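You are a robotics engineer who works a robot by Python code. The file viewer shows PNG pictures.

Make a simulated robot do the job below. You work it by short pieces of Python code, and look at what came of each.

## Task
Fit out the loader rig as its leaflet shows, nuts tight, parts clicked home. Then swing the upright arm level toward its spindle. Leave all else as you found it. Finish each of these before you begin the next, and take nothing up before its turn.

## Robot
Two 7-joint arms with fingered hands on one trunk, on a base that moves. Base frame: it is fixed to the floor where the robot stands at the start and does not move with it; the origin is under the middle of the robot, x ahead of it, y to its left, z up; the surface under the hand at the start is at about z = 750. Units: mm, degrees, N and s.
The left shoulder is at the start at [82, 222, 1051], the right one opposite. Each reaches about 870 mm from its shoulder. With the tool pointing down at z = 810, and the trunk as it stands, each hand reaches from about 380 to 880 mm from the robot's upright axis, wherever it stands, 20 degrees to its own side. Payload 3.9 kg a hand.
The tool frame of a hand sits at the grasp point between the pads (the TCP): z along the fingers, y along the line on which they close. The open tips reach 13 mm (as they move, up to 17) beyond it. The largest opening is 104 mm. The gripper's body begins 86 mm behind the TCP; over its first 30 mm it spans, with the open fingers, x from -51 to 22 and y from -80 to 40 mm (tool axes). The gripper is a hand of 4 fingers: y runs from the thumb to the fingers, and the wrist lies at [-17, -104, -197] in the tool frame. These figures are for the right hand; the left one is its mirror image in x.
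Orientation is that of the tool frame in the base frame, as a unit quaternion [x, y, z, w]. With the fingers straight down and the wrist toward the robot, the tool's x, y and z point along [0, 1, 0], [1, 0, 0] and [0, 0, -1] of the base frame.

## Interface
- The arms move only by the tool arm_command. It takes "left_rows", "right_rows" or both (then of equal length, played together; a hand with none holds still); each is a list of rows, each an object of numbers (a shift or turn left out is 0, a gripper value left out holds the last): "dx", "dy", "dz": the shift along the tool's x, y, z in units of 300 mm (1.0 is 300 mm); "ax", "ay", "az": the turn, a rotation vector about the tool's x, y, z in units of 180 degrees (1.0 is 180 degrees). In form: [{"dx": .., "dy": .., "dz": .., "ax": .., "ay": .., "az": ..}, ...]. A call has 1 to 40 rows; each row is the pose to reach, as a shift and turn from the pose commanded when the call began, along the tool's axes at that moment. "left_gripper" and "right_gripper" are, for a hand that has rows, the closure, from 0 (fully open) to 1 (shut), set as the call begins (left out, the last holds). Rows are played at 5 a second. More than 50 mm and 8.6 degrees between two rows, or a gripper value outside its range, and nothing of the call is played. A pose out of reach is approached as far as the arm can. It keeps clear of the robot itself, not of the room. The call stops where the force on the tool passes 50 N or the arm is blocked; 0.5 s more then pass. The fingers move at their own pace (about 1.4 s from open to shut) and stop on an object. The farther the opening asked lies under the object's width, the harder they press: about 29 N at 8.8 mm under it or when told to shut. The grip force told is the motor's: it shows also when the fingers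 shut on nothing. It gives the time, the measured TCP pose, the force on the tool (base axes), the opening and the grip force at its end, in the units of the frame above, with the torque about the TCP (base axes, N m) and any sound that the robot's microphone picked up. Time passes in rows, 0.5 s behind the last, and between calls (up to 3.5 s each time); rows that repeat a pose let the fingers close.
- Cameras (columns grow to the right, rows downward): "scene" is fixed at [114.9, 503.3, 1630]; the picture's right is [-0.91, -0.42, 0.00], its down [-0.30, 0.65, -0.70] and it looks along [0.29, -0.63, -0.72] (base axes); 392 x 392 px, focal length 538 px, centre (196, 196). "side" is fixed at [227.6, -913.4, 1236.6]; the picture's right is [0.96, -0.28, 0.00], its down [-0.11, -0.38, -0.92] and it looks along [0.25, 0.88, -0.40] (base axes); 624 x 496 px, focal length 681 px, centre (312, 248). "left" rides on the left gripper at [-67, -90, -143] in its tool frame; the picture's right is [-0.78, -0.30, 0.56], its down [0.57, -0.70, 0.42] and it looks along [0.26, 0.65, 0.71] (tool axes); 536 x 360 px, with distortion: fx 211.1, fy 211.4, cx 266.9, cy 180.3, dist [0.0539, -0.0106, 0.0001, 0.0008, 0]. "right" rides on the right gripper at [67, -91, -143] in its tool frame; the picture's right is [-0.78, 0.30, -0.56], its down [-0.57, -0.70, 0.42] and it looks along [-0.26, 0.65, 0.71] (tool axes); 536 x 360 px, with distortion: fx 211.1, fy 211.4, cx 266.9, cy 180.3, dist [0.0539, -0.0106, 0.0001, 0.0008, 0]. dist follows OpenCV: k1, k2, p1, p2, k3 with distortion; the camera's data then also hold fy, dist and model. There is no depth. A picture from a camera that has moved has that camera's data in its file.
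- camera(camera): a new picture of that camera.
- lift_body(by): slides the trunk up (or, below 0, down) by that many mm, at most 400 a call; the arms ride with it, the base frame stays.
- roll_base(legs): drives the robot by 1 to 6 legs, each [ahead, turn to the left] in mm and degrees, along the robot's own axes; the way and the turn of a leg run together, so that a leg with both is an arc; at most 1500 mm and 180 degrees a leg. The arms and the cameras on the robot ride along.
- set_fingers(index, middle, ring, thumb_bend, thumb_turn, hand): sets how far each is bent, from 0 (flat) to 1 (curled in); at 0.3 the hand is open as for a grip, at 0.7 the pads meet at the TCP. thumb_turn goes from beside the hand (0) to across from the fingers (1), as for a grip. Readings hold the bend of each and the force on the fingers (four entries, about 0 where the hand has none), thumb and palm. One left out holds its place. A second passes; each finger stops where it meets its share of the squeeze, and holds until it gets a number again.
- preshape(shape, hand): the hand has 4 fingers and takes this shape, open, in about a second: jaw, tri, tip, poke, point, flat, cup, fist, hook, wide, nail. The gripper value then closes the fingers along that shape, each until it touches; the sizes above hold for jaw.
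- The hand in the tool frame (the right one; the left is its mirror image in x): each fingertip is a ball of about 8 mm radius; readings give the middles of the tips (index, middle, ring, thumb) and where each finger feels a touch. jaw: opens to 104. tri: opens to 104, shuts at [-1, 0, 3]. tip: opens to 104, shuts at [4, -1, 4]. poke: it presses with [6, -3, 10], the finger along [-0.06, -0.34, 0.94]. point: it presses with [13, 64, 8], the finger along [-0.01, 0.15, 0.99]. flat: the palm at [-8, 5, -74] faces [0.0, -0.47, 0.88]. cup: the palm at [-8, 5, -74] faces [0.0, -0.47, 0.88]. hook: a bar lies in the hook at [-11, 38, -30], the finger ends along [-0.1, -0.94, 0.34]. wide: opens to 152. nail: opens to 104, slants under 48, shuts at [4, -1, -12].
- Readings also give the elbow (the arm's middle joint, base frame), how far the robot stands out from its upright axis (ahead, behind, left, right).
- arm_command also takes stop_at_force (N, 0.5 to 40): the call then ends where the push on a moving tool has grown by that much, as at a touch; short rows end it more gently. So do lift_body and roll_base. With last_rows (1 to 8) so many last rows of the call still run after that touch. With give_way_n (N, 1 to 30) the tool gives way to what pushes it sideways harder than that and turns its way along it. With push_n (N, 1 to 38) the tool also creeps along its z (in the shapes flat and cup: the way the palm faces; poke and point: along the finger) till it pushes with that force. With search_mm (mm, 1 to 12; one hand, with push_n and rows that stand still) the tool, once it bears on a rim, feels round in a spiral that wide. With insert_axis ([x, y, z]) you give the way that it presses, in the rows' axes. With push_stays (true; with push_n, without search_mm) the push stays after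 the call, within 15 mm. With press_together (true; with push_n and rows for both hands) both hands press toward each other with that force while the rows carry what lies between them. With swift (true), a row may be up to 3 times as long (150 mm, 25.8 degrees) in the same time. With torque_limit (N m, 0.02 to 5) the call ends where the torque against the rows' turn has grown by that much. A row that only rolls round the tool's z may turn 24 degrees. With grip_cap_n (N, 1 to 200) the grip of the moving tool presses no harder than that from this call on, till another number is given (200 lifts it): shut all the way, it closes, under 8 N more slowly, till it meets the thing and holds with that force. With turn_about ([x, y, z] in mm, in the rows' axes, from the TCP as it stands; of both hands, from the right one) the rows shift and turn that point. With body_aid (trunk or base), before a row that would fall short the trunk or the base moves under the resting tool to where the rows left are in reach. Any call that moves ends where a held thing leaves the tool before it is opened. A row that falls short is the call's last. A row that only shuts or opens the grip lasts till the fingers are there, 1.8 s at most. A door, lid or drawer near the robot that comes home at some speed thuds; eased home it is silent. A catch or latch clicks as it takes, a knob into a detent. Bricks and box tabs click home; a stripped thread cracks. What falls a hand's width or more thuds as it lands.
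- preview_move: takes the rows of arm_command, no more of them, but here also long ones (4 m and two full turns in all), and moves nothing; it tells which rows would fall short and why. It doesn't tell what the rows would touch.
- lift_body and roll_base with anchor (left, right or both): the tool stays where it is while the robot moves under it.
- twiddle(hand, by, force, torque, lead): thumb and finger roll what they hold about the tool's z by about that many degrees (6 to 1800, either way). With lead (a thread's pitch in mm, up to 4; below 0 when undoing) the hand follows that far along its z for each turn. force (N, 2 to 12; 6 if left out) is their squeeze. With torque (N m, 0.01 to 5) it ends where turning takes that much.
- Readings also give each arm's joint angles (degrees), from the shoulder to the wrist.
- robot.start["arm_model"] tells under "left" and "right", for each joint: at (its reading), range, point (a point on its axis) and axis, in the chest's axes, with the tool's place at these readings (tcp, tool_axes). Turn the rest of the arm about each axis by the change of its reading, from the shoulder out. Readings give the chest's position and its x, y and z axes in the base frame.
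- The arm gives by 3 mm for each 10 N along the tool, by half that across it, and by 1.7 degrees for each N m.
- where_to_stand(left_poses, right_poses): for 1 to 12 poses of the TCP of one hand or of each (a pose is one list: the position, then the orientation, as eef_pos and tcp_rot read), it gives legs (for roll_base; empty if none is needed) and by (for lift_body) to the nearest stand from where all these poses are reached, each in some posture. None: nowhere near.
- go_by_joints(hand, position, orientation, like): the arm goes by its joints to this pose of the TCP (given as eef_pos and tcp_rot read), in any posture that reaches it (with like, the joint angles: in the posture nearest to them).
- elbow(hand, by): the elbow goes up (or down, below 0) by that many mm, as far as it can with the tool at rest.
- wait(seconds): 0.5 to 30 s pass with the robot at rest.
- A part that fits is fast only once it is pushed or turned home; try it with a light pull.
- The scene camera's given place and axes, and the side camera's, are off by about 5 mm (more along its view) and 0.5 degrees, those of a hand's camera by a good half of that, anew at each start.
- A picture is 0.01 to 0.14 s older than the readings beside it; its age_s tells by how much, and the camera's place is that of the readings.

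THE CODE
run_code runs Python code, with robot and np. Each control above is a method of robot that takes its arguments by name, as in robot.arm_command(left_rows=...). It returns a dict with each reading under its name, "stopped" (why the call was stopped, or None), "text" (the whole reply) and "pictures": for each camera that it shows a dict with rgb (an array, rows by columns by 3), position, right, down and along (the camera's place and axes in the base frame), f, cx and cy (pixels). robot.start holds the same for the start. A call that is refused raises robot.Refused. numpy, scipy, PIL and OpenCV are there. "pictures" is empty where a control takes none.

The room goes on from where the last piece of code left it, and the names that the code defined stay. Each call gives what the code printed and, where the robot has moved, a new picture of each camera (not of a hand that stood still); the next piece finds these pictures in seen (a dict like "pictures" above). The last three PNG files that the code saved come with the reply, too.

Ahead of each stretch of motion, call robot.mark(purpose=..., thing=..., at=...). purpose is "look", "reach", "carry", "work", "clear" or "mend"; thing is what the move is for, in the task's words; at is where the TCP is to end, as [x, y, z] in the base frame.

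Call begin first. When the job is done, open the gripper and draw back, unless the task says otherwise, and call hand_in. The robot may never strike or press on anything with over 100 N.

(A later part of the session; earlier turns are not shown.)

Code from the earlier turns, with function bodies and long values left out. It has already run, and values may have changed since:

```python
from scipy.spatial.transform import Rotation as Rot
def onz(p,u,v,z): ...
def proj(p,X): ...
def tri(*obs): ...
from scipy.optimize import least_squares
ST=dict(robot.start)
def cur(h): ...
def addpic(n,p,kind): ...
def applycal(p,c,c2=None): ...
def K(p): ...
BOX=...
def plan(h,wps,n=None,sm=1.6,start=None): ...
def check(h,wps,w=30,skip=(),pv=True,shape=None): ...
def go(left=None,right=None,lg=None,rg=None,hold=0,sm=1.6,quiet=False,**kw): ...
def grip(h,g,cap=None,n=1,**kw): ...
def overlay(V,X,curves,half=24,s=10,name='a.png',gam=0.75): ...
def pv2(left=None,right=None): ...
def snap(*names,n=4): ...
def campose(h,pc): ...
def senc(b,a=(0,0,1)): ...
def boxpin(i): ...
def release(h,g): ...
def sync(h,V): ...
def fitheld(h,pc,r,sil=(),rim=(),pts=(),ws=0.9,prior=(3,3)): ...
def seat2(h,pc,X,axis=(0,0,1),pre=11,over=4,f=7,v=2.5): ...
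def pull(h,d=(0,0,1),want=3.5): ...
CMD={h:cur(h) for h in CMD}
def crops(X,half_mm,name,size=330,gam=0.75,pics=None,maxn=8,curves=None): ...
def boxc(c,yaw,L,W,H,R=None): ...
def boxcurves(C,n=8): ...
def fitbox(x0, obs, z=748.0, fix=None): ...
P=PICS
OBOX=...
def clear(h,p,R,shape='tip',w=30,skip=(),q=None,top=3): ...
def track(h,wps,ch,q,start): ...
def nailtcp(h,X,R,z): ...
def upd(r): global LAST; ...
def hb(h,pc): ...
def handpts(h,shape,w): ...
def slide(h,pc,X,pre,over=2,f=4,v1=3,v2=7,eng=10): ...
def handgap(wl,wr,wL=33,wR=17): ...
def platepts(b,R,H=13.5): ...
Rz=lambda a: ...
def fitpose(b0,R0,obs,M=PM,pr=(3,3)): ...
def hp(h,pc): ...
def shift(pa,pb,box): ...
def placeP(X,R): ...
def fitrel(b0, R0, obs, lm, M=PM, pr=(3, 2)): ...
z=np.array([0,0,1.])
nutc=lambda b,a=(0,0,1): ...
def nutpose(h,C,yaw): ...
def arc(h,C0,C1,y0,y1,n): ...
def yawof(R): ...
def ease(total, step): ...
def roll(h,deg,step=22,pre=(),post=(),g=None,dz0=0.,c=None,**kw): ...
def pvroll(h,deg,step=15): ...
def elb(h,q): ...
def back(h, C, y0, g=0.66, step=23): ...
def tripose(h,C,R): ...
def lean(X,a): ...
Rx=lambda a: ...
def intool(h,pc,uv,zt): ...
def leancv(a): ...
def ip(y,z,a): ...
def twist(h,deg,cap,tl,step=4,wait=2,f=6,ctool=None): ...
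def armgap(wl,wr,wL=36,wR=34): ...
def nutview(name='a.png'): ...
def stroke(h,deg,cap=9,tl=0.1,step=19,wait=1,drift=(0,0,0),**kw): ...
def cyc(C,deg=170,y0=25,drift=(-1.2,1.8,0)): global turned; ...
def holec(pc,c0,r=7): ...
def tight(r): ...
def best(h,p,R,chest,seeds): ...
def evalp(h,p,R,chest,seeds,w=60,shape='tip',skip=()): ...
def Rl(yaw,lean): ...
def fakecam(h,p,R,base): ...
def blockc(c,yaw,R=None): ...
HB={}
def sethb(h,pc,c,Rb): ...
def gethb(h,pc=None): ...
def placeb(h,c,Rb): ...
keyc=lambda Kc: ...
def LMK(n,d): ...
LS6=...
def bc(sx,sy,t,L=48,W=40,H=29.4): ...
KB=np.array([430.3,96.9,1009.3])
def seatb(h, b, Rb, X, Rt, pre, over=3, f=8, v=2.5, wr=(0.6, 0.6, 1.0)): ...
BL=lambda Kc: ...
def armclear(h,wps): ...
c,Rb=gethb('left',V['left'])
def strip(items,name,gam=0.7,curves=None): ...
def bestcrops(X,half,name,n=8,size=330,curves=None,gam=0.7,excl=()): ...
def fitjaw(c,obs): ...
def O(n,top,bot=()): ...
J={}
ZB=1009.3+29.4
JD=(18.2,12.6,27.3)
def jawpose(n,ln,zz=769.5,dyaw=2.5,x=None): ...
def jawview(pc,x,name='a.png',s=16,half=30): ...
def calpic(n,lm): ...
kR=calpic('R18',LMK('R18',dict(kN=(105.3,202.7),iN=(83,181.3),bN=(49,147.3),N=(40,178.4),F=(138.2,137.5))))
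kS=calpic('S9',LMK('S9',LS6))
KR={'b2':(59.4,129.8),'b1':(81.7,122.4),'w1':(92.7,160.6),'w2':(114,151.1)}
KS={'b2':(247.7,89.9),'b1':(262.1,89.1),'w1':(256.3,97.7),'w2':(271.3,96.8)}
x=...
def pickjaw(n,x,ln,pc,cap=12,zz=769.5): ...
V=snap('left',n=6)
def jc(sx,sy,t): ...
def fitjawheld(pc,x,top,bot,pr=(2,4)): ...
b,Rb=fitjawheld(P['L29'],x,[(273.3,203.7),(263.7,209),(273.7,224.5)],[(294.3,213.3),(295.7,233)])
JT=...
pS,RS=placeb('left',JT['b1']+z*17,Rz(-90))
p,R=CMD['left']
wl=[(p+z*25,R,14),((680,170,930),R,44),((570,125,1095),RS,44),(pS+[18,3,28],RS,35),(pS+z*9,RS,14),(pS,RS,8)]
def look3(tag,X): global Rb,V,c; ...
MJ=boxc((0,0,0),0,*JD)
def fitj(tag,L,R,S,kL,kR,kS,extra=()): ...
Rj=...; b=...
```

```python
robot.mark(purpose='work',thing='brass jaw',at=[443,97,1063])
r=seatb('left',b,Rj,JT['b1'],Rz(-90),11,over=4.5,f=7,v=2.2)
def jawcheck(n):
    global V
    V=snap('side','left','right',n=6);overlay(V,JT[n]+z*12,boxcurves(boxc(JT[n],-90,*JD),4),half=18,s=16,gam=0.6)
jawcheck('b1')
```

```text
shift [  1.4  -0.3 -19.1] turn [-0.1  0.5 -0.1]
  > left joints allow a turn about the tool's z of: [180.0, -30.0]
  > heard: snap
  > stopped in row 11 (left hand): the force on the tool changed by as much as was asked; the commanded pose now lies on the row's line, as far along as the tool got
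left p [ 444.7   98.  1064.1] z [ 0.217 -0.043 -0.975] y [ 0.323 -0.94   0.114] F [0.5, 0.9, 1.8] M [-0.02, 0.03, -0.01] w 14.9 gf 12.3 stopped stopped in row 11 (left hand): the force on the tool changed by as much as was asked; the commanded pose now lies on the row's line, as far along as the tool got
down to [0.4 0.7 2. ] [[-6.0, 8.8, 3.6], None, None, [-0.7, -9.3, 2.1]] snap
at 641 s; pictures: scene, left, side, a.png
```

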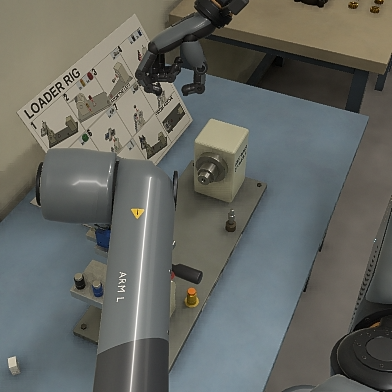

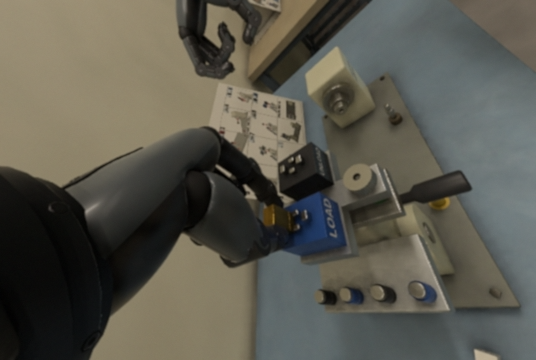

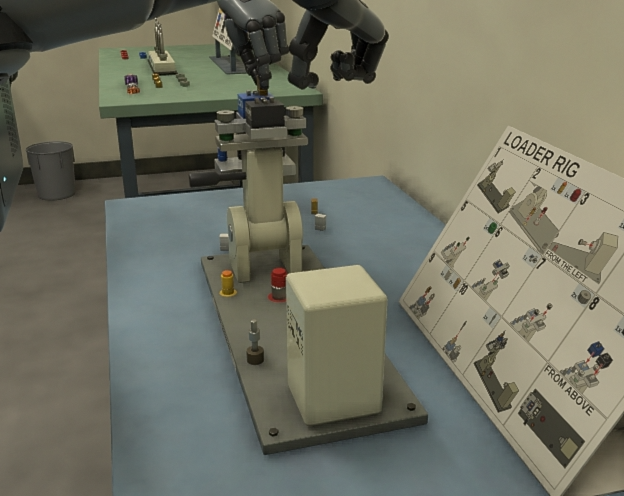

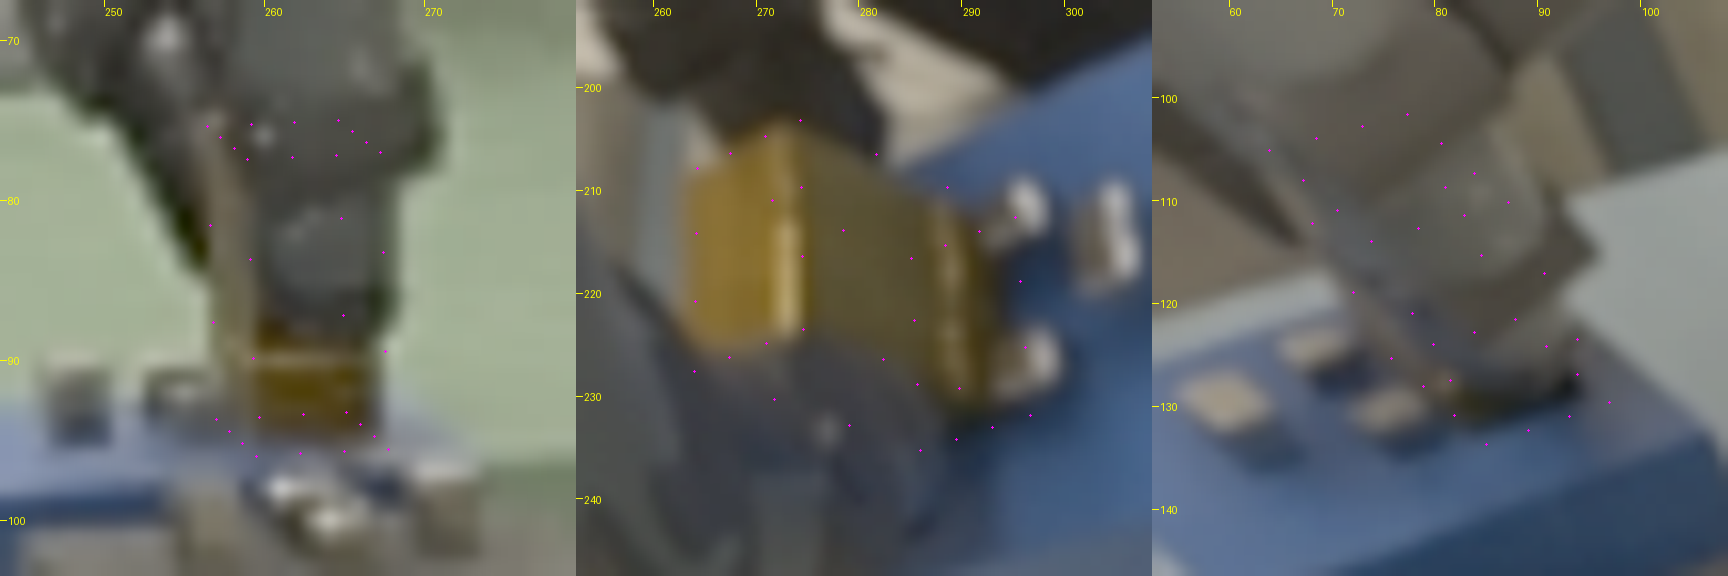

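```python
def finishjaw(n,thing):
    robot.mark(purpose='work',thing=thing,at=[float(v) for v in cur('left')[0]+z*2])
    f=pull('left',want=2.5)
    assert f<-1.5
    robot.mark(purpose='clear',thing=thing,at=[float(v) for v in cur('left')[0]+z*25])
    release('left',0.68);OBOX.pop(n);BOX['J'+n]=(tuple(JT[n]-[6.3,9.1,0]),tuple(JT[n]+[6.3,9.1,28]))
finishjaw('b1','brass jaw')
pG,RG=jawpose('b2',0,dyaw=-1.5);p,R=CMD['left']
wl=[(p+z*24,R,14),((520,210,1075),Rl(-80,6),44),((575,315,900),RG,44),(pG+[-3,-2,65],RG,35),(pG+z*30,RG,15)]
check('left',wl+[(pG,RG,6)],w=32,pv=False,skip=('b2','Jb1'));print(min(armclear('left',wl+[(pG,RG,6)])));assert pv2(left=wl+[(pG,RG,6)])
robot.mark(purpose='reach',thing='brass jaw',at=[float(v) for v in pG])
r=go(left=wl)
V=snap('side','left','right',n=6);addpic('L31',V['left'],'left');addpic('S31',V['side'],'side');addpic('R31',V['right'],'right')
jawview(V['left'],J['b2'])
strip([(P['R31'],(45,90,125,150),12),(P['S31'],(238,66,280,110),16)],'b.png',0.6,[boxc(JT['b1'],-90,*JD)])
```

```text
> left joints allow a turn about the tool's z of: [180.0, -200.0]
PULL mm 3.0 moved [-1.3  0.6  0.4] F [-0.9, -0.6, -1.9]
left p [ 444.2   97.9 1066.2] z [ 0.217 -0.043 -0.975] y [ 0.323 -0.94   0.114] F [0.2, 0.0, -0.2] M [-0.01, 0.0, 0.0] w 33.0 gf 0.0 stopped None
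   tips [[-8.6, 23.1, 3.9], [11.1, -3.0, -47.1], [30.4, -7.7, -55.1], [-0.3, -25.1, 2.6]] ff [0.0, 0.0, 0.1, 0.0, 0.0, 0.0]
  > left joints allow a turn about the tool's z of: [180.0, -200.0]
left 21 rows; q end [ 60.  46. -46.  40. 109. -90. -95.] err 0.0 min margin 12 [(13.6, 'table', 20, [0, -24, 2]), (14.4, 'LOADk', 0, [0, -24, 2]), (17.0, 'LOADon', 0, [0, -24, 2]), (24.0, 'UNon', 0, [-7, 24, 4])]
(171, 'table')
every row is in reach
left p [595.1 331.5 802.3] z [-0.017 -0.043 -0.999] y [-0.068 -0.997  0.045] F [-1.2, -0.3, 0.5] M [0.02, 0.03, 0.0] w 33.5 gf 0.2 stopped None
   err [-0.7 -0.4 -0.9] [-0.13  0.3   0.02] q [62.4, 51.5, -52.6, 45.8, 116.4, -88.5, -91.6]
  > left joints allow a turn about the tool's z of: [10.0, -240.0]
[[307.6, 243.8], [303.3, 226.7], [292.8, 230.8], [296.3, 247.7], [294.3, 235.8], [290.5, 217.6], [279.3, 222.3], [282.4, 240.3]]
at 647 s; pictures: scene, left, side, a.png, b.png
```

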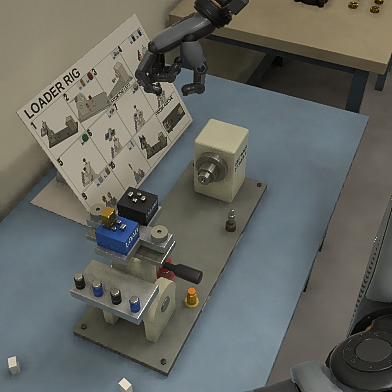

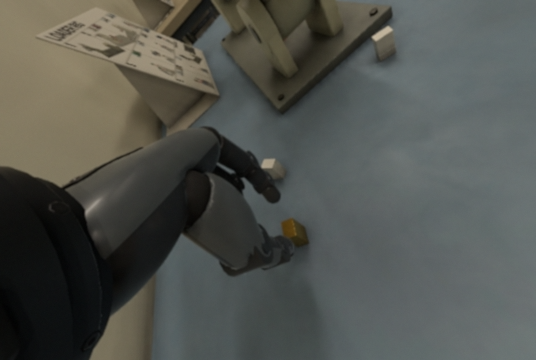

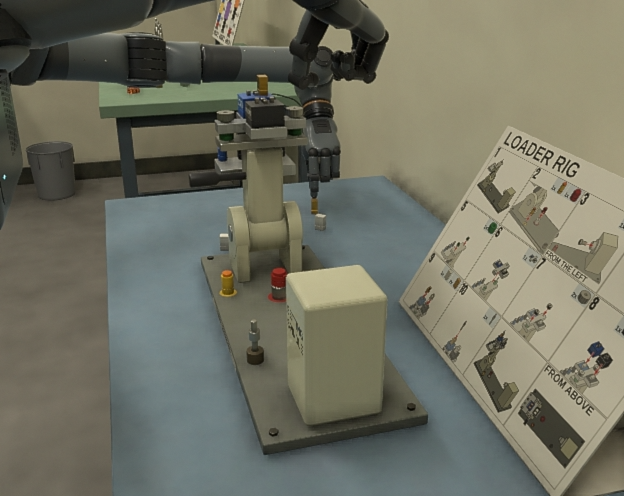

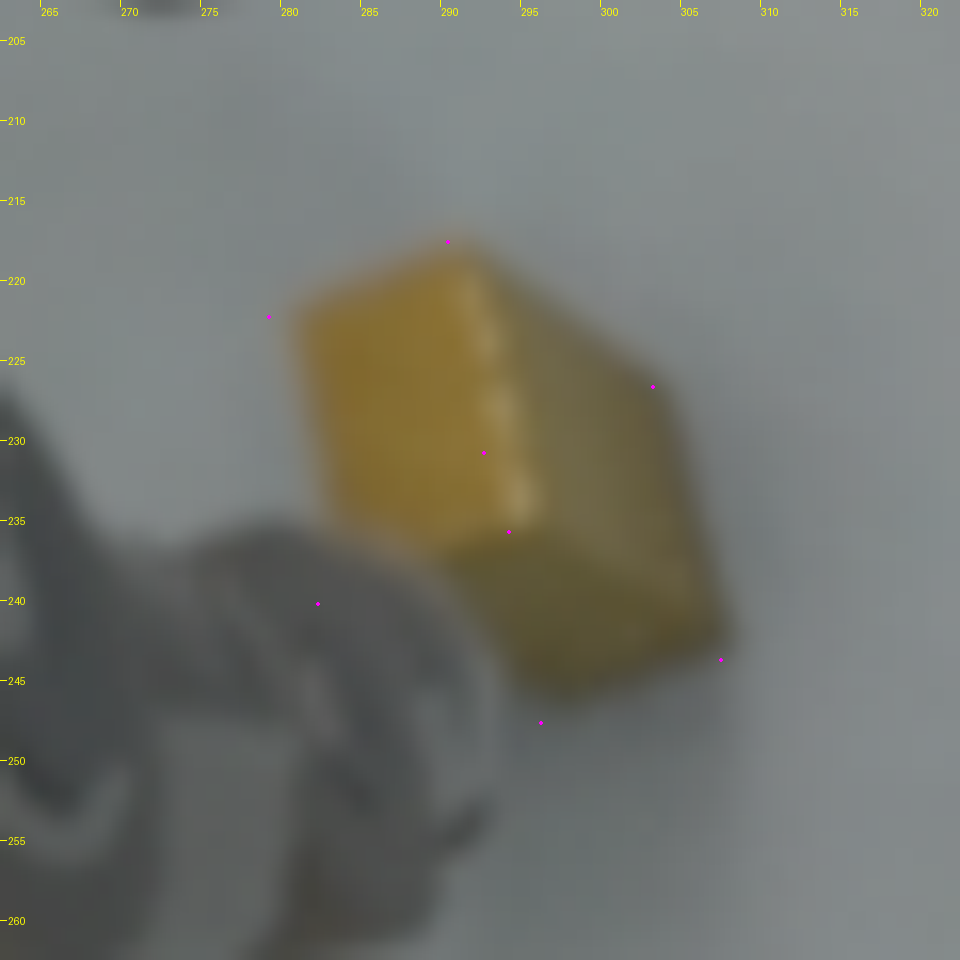

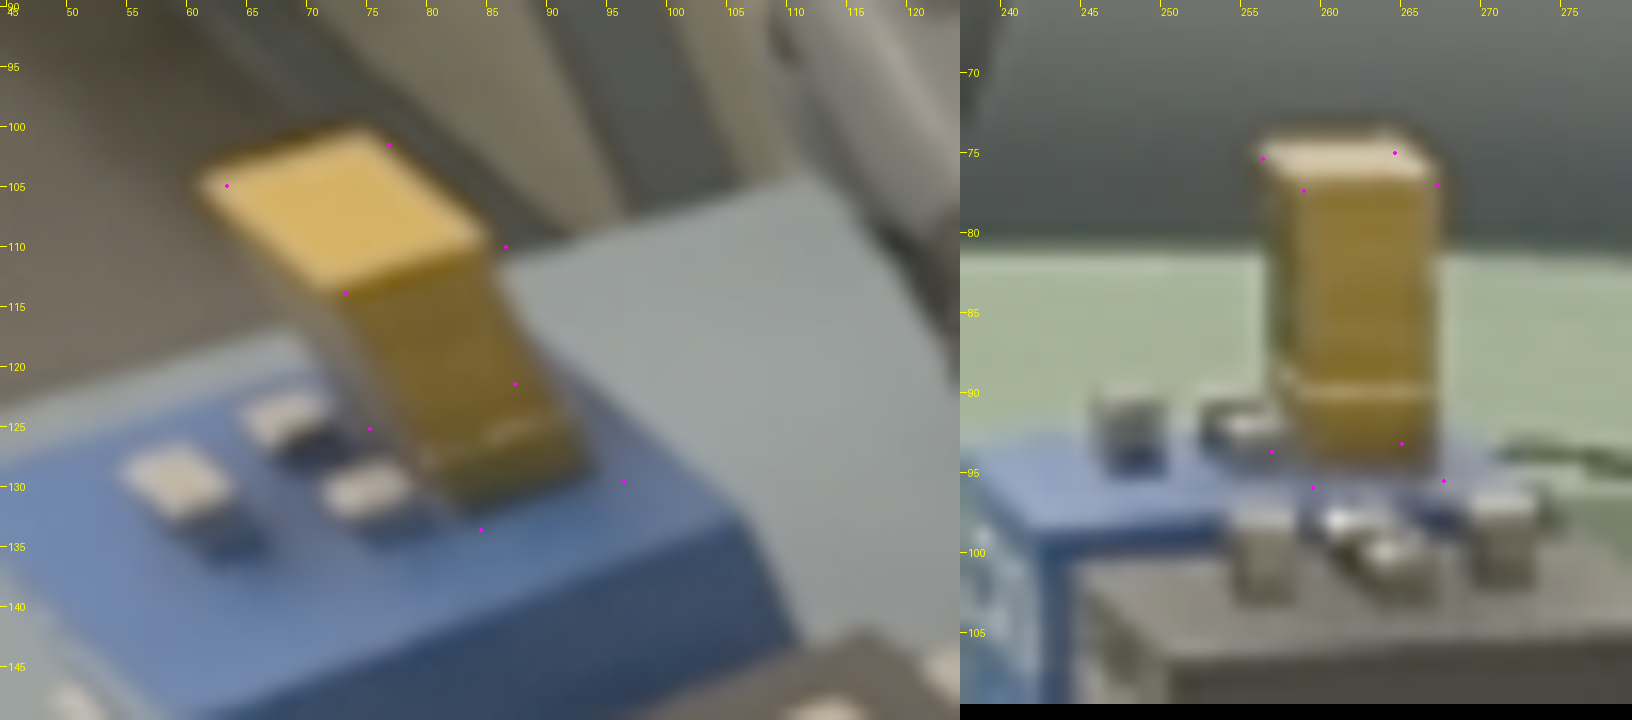

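```python
x=fitbox([*J['b2'][:3],*JD],O('L31',[(291,217.3),(280.3,221.8),(295.8,235)],[(304.2,226.3),(308.7,243),(297.5,247)]),fix=JD)
def pickjaw(n,x,ln,pc,cap=12,zz=769.5,dyaw=6.5):
    pG,RG=jawpose(n,ln,zz,dyaw,x=x);pm,Rm=campose('left',pc);d=pG-pm;p,R=CMD['left'];R2=RG*Rm.inv()*R;print('d',d.round(1))
    assert np.hypot(*d[:2])<6
    r=go(left=[(p+[d[0],d[1],-10],R2,8),(p+d,R2,7)],sm=1.0,lg=0.68)
    grip('left',1.0,cap=cap,n=2);print(ST['left_touch'])
robot.mark(purpose='reach',thing='brass jaw',at=[595,331,773])
pickjaw('b2',x,0,P['L31'])
V=snap('left',n=6);addpic('L32',V['left'],'left');jawview(V['left'],x)
```

```text
[ 590.6  333.2 -103.9   18.2   12.6   27.3] res [ 0.3 -0.3 -0.1  0.1 -0.2 -0.  -0.1 -0.2  0.   0.1  0.   0.3 -0.1 -0.  -0. ]
d [  0.8   2.1 -28.2]
left p [596.4 334.9 774.6] z [-0.004 -0.038 -0.999] y [ 0.084 -0.996  0.038] F [-0.1, -0.5, -0.2] M [0.0, 0.03, -0.02] w 33.5 gf 0.0 stopped None
   err [0.1 1.  0. ] [ 0.14  0.11 -0.32] q [57.5, 53.9, -51.8, 51.4, 116.1, -79.8, -85.1]
  > left joints allow a turn about the tool's z of: [10.0, -60.0]
left p [596.4 334.8 774.4] z [-0.004 -0.038 -0.999] y [ 0.084 -0.996  0.038] F [0.1, -0.8, -0.7] M [-0.01, 0.02, 0.02] w 14.2 gf 12.0 stopped None
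   tips [[-7.2, 11.0, 3.5], [11.5, -2.1, -52.7], [30.3, -7.2, -61.0], [0.8, -17.4, 2.5]] ff [10.1, 0.1, 0.0, 0.1, 10.0, 0.0]
  > left joints allow a turn about the tool's z of: [10.0, -60.0]
[[-6.7, 6.0, 4.1], None, None, [-0.8, -10.8, 2.1]]
[[294.7, 231.9], [292.9, 213.3], [281.6, 216.5], [282.7, 234.7], [278.7, 222.2], [277.7, 202.3], [265.7, 206.2], [266.0, 225.7]]
at 650 s; pictures: scene, left, side, a.png
```

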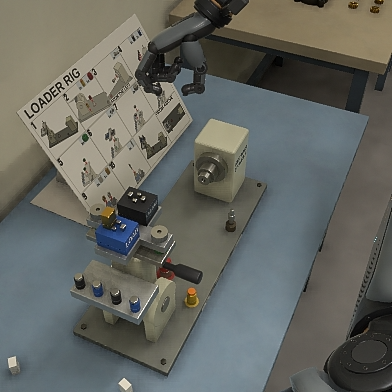

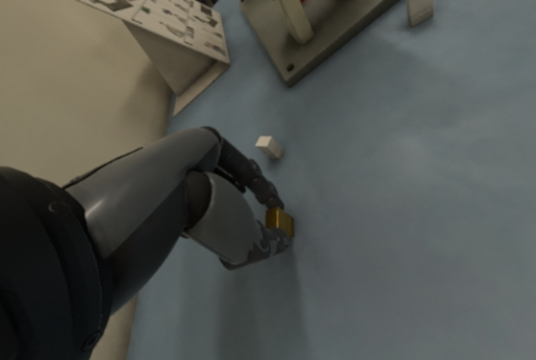

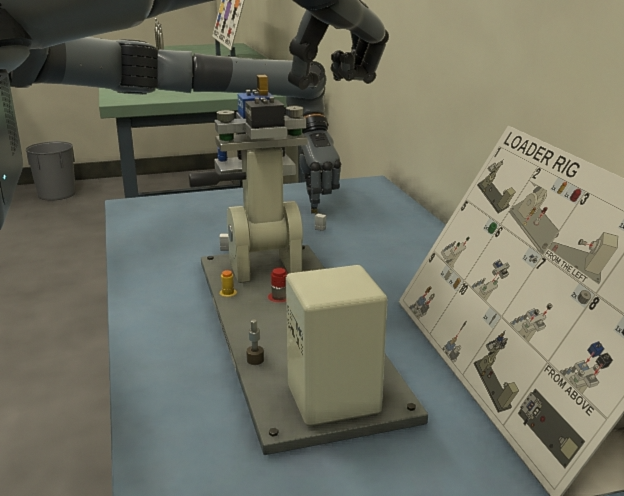

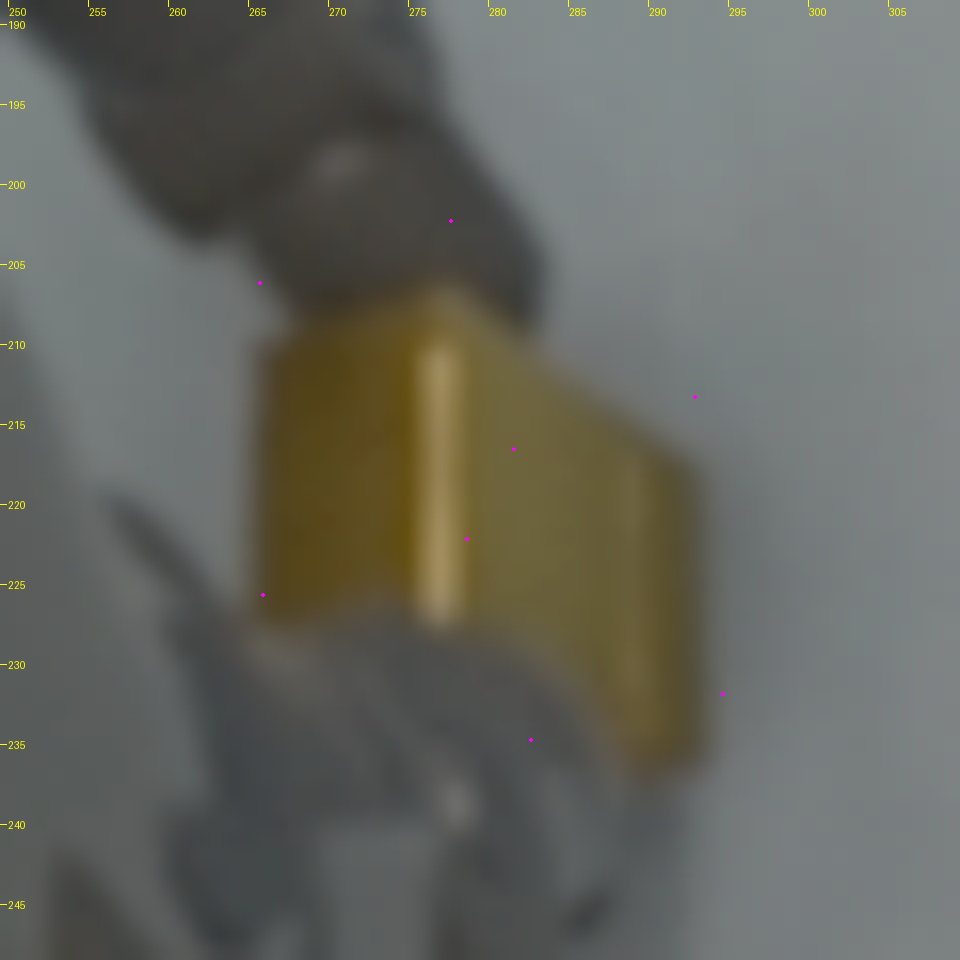

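```python
x2=x.copy();x2[:2]+=Rz(x[2]).apply([-3.4,0,0])[:2]
b,Rb=fitjawheld(P['L32'],x2,[(277.3,206.3),(265.3,210.2),(277.3,227)],[(293.3,218),(293.7,236.5)])
for n in JT:JT[n][2]=1039.2
def carryjaw(n,thing,via):
    global pS,RS
    pS,RS=placeb('left',JT[n]+z*17,Rz(-90));p,R=CMD['left'];print(pS.round(1),yawof(RS),RS.apply(z))
    wl=[(p+z*25,R,14)]+[(v_,R*Rot.from_rotvec((R.inv()*RS).as_rotvec()*t_),44) for v_,t_ in via]+[(pS+[-1,10,32],RS,35),(pS+z*14,RS,14),(pS,RS,8)]
    check('left',wl+[(pS-z*17,RS,5)],w=30,pv=False,skip=(n,'table'));print(armgap(wl,[CMD['right']],18,31).min(),min(armclear('left',wl)));assert pv2(left=wl+[(pS-z*20,RS,5)])
    dm=[]
    for p_,R_ in plan('left',wl)[3:]:
        C=boxc(p_+R_.apply(HB['left'][0]),0,*JD,R_*HB['left'][1]);dm.append(min((round(float(np.linalg.norm(np.maximum(0,np.maximum(np.array(lo)-C,C-np.array(hi))),axis=1).min()),1),k) for k,(lo,hi) in BOX.items()))
    print('part clearance',dm[-9:],min(dm));assert min(dm)[0]>6
    robot.mark(purpose='carry',thing=thing,at=[float(v) for v in pS-z*17])
    r=go(left=wl);print(ST['left_touch'],ST['left_fingertips'])
carryjaw('b2','brass jaw',[((560,300,900),0.3),((460,190,1095),1.0)])
look3('33',JT['b2'])
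```

```text
moved [ 0.9  0.5 -0.1  1.3  0.4 -2.1] res [-0.   0.3  0.  -0.2 -0.  -0.1 -0.2 -0.3  0.2  0.3]
[ 422.6   96.1 1082.6] -69.18158964162099 [ 0.02005541 -0.05860504 -0.99807977]
left 21 rows; q end [ 61.  78. -30. 129. 111. -69.  -2.] err 0.0 min margin 15 [(9.9, 'Jb1', 19, [-7, 23, 4]), (9.9, 'LOADk', 20, [0, -23, 2]), (13.2, 'LOADon', 20, [0, -23, 2]), (46.3, 'w2', 0, [-8, 27, -8])]
191.0 (177, 'table')
every row is in reach
part clearance [(83.0, 'wing'), (67.8, 'LOADon'), (48.1, 'Jb1'), (23.2, 'Jb1'), (18.9, 'Jb1'), (12.6, 'Jb1'), (9.4, 'Jb1'), (9.4, 'Jb1'), (9.4, 'Jb1')] (9.4, 'Jb1')
left p [ 422.8   96.6 1083.2] z [ 0.021 -0.061 -0.998] y [ 0.357 -0.932  0.065] F [0.8, -0.4, 0.0] M [-0.02, -0.02, -0.02] w 13.8 gf 12.2 stopped None
   err [0.2 0.5 0.6] [-0.14 -0.07  0.16] q [76.0, 85.4, -43.6, 127.7, 119.0, -63.3, -4.5]
  > left joints allow a turn about the tool's z of: [170.0, -200.0]
[[-5.3, 5.5, 3.7], None, None, [-0.9, -11.3, 2.7]] [[-7.2, 11.0, 3.5], [11.1, -3.3, -57.2], [30.0, -5.0, -63.9], [0.8, -17.4, 2.5]]
[ 418.3   96.4 1056.1] [  0.   -0.1 -89.8]
left [[293.9, 236.8], [293.0, 217.7], [281.6, 220.5], [281.9, 239.1], [277.3, 226.9], [277.3, 206.6], [265.3, 210.0], [264.6, 229.8]] [[272.4, 235.6], [291.4, 231.8], [273.2, 185.5], [289.5, 179.8]]
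right [[42.8, 120.2], [52.8, 129.6], [67.2, 125.1], [57.4, 116.1], [25.9, 96.7], [36.6, 106.6], [53.1, 102.5], [42.5, 93.1]] [[83.0, 121.5], [60.1, 128.6], [115.5, 150.4], [93.4, 159.7]]
side [[241.8, 82.9], [244.1, 85.0], [252.5, 84.6], [250.1, 82.5], [241.0, 64.2], [243.4, 66.1], [251.9, 65.7], [249.4, 63.9]] [[262.2, 88.7], [247.8, 89.5], [271.2, 96.4], [256.1, 97.2]]
at 654 s; pictures: scene, left, side, a.png, b.png, c.png
```

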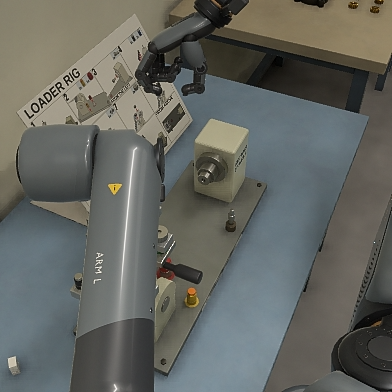

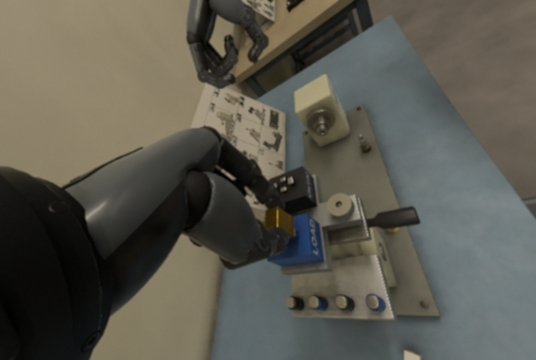

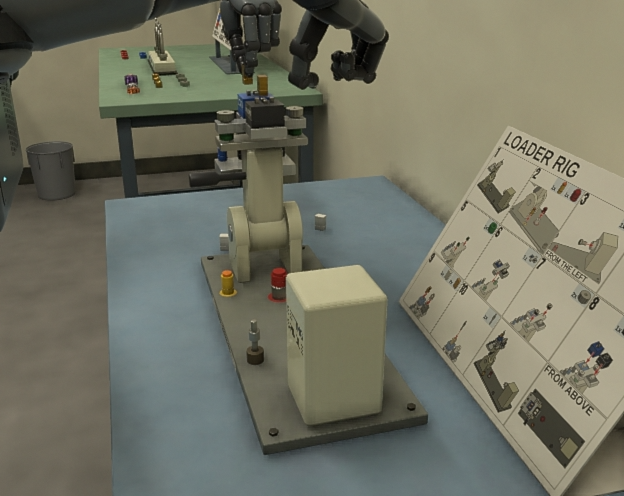

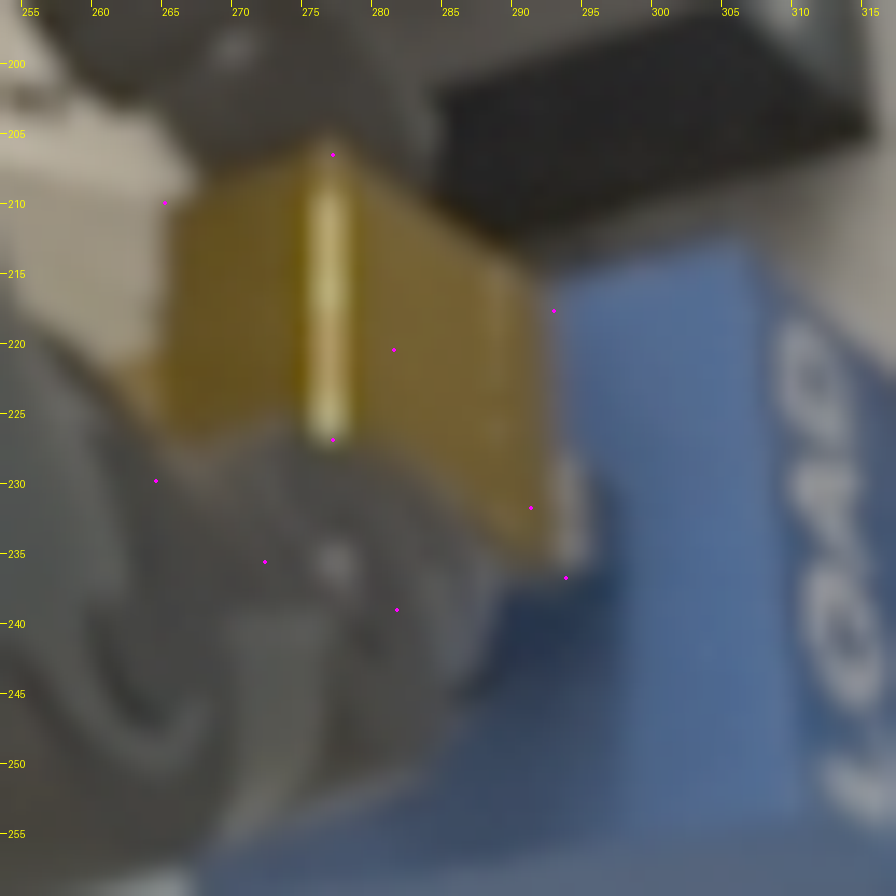

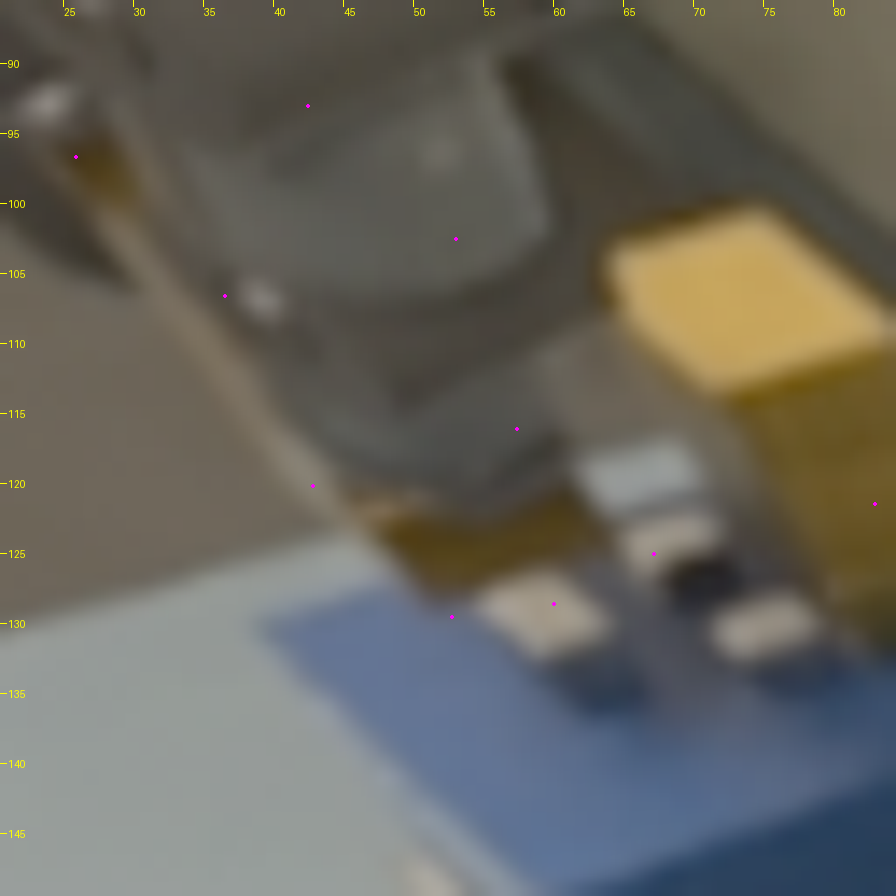

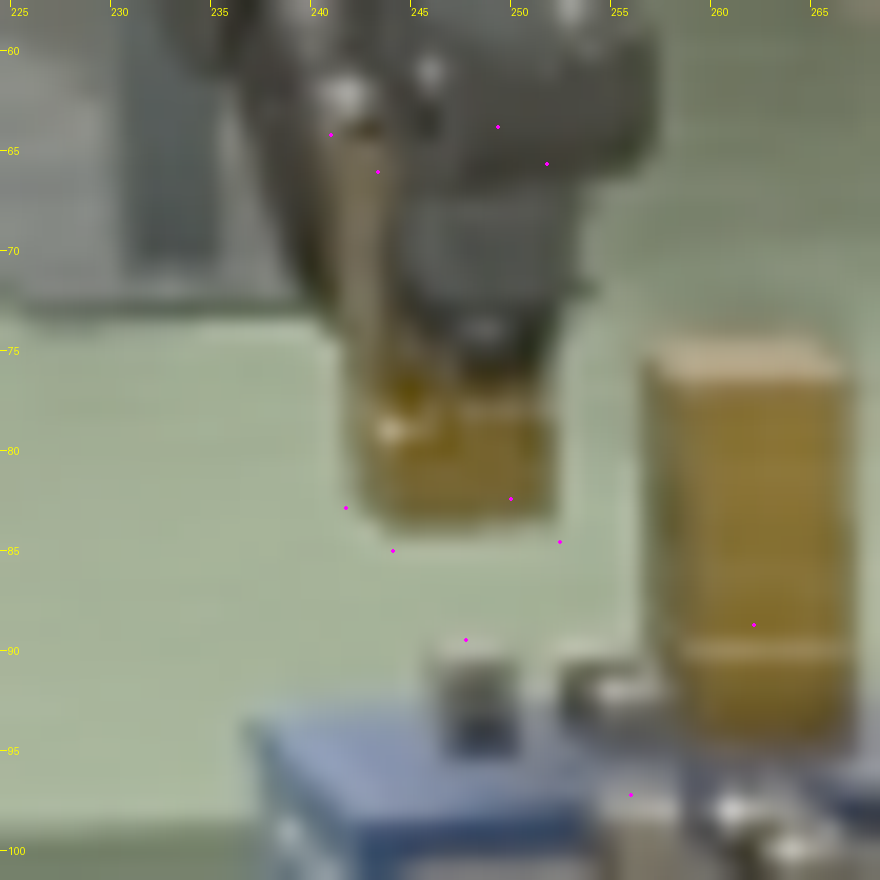

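```python
def fitj(tag,L,R,S,kL,kR,kS,extra=()):
    obs=[(n+tag,MJ[i],uv) for n,d in(('L',L),('R',R),('S',S)) for i,uv in d.items()]
    lm=[(n+tag,JT[k]+z*7.8,uv) for n,d in(('L',kL),('R',kR),('S',kS)) for k,uv in d.items()]+list(extra)
    return fitrel(c,Rb,obs,lm,pr=(3,3))
b,Rj,kk=fitj('33',{5:(277,205.5),6:(265.2,209.6),4:(277.2,226.8),1:(293,216.7),0:(293.7,236)},{1:(51,129),2:(64.5,124.5),0:(41.5,120)},{0:(241.7,82),1:(243.8,84.2),2:(252.3,83.8)},
 {'b2':(292.3,232.2)},{'b2':(59.3,129.6)},{'b2':(247.9,89.9)},[('L33',KB+[-23.8,-19.8,29.8],(306.7,212.2)),('L33',KB+[-23.8,19.8,29.8],(311.3,253.8))])
print((b-JT['b2']).round(2))
assert np.hypot(*(b-JT['b2'])[:2])<3 and np.degrees((Rj*Rz(90)).magnitude())<4
robot.mark(purpose='work',thing='brass jaw',at=[423,97,1065])
r=seatb('left',b,Rj,JT['b2'],Rz(-90),11,over=5,f=7,v=2.2)
jawcheck('b2')
```

```text
b [ 418.31   96.07 1057.63] rpy [  0.08  -1.24 -90.42] sd [0.25 0.34 0.31 0.64 0.71 0.78]
res [[0.1, 0.5], [-0.1, -0.3], [-0.0, -0.1], [0.1, 0.0], [0.3, 0.0], [-0.2, 0.0], [1.0, 0.1], [-0.3, -0.1], [0.1, 0.1], [0.2, -0.2], [0.1, -0.2], [0.2, -0.4], [0.0, -0.1], [-0.2, 0.0], [-0.0, 0.8], [-1.2, -0.1]]
[-0.79 -0.73 18.43]
shift [  0.8   0.7 -18.4] turn [0.7 0.  0.4]
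  > left joints allow a turn about the tool's z of: [170.0, -200.0]
  > heard: snap
  > stopped in row 11 (left hand): the force on the tool changed by as much as was asked; the commanded pose now lies on the row's line, as far along as the tool got
left p [ 423.    95.8 1066.1] z [ 0.021 -0.045 -0.999] y [ 0.363 -0.93   0.049] F [0.1, -0.2, 2.2] M [0.01, -0.02, -0.03] w 13.4 gf 12.0 stopped stopped in row 11 (left hand): the force on the tool changed by as much as was asked; the commanded pose now lies on the row's line, as far along as the tool got
down to [-0.5 -0.9  1.7] [[-6.0, 7.8, 4.0], None, None, [-1.5, -11.2, 2.9]] snap
at 657 s; pictures: scene, left, side, a.png
```

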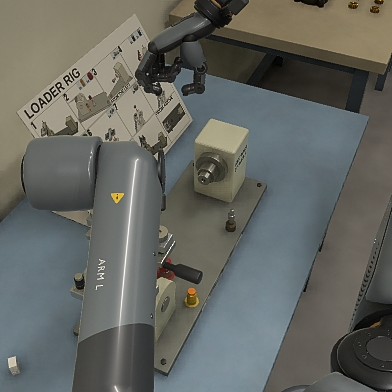

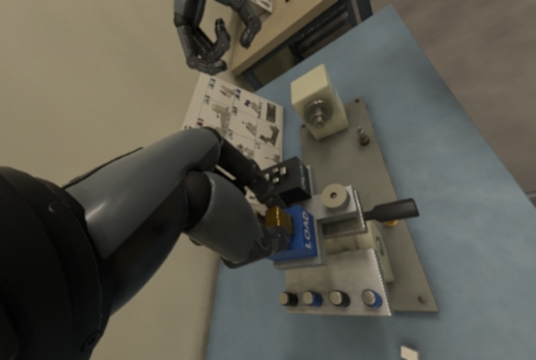

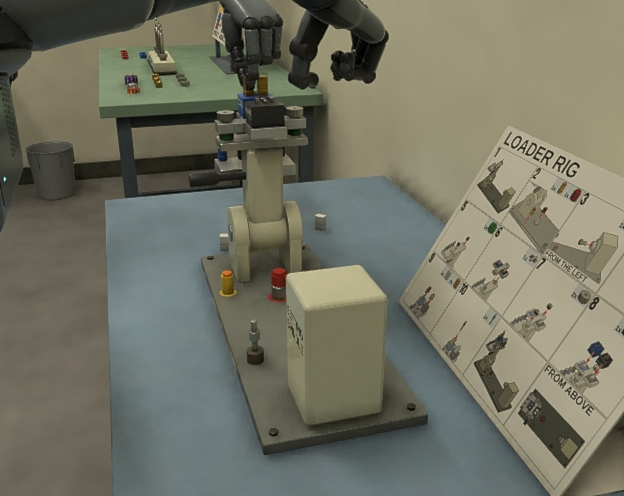

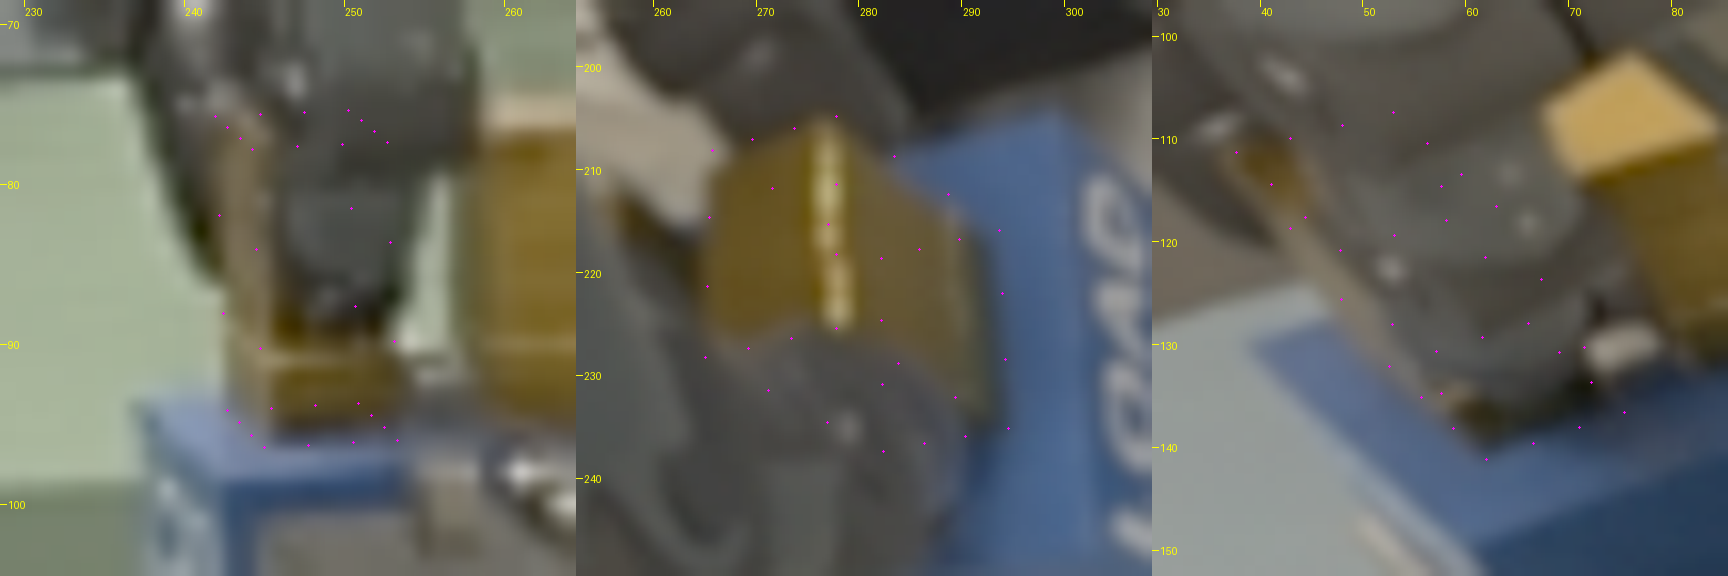

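```python
finishjaw('b2','brass jaw')
pG,RG=jawpose('w2',0,dyaw=6.5);p,R=CMD['left']
wl=[(p+z*26,R,14),((520,200,1085),Rl(-52,0),44),((580,250,940),RG,44),(pG+[0,2,65],RG,35),(pG+z*30,RG,15)]
check('left',wl+[(pG,RG,6)],w=32,pv=False,skip=('w2','Jb2','table'));print(min(armclear('left',wl+[(pG,RG,6)])));assert pv2(left=wl+[(pG,RG,6)])
cl=[clear('left',p_,R_,'tip',32,('w2','table'),None,1)[0][:2] for p_,R_ in plan('left',wl+[(pG,RG,6)])];print(cl[3::2]);assert min(cl[5:])[0]>15 and min(armclear('left',wl+[(pG,RG,6)]))[0]>20
robot.mark(purpose='reach',thing='white jaw',at=[float(v) for v in pG])
r=go(left=wl)
V=snap('side','left','right',n=6);addpic('L34',V['left'],'left');addpic('S34',V['side'],'side');addpic('R34',V['right'],'right')
jawview(V['left'],J['w2'])
strip([(P['R34'],(25,90,125,150),11),(P['S34'],(234,66,280,110),15)],'b.png',0.6,[boxc(JT['b1'],-90,*JD),boxc(JT['b2'],-90,*JD)])
```

```text
> left joints allow a turn about the tool's z of: [170.0, -200.0]
PULL mm 3.3 moved [ 1.1  0.8 -0.3] F [-0.1, 0.1, -6.0]
left p [ 423.4   96.  1065.1] z [ 0.021 -0.045 -0.999] y [ 0.363 -0.93   0.049] F [-0.5, 0.2, 0.2] M [-0.03, -0.02, 0.02] w 34.4 gf 0.0 stopped None
   tips [[-8.9, 23.2, 4.3], [11.0, -3.1, -46.4], [29.5, -6.6, -54.4], [-0.3, -25.4, 3.1]] ff [0.0, 0.0, 0.1, 0.0, 0.1, 0.0]
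  > left joints allow a turn about the tool's z of: [170.0, -200.0]
left 21 rows; q end [ 43.  72. -60. 105.  60. -37.  24.] err 0.0 min margin 15 [(10.1, 'Jb1', 0, [-7, 24, 4]), (13.7, 'LOADk', 0, [0, -24, 2]), (17.3, 'LOADon', 0, [0, -24, 2]), (54.6, 'side', 17, [-67, -91, -143])]
(75, 'side')
every row is in reach
[(18.8, 'Jb1'), (89.3, 'LOADon'), (102.8, 's4'), (102.8, 'LOADon'), (78.5, 's4'), (61.8, 'side'), (55.3, 'side'), (54.6, 'side'), (54.6, 'side')]
left p [576.5 248.1 804.1] z [ 0.031 -0.023 -0.999] y [ 0.891 -0.452  0.038] F [-0.7, 0.6, -0.3] M [-0.01, -0.01, -0.05] w 34.4 gf 0.1 stopped None
   err [-3.1  0.4  0.9] [ 0.23  0.14 -0.18] q [51.4, 76.9, -66.9, 108.3, 64.8, -36.2, 26.5]
  > left joints allow a turn about the tool's z of: [170.0, -150.0]
[[306.9, 242.2], [304.8, 224.8], [294.2, 227.4], [295.7, 244.4], [293.8, 234.4], [292.2, 215.9], [281.0, 219.0], [282.0, 237.1]]
at 663 s; pictures: scene, left, side, a.png, b.png
```

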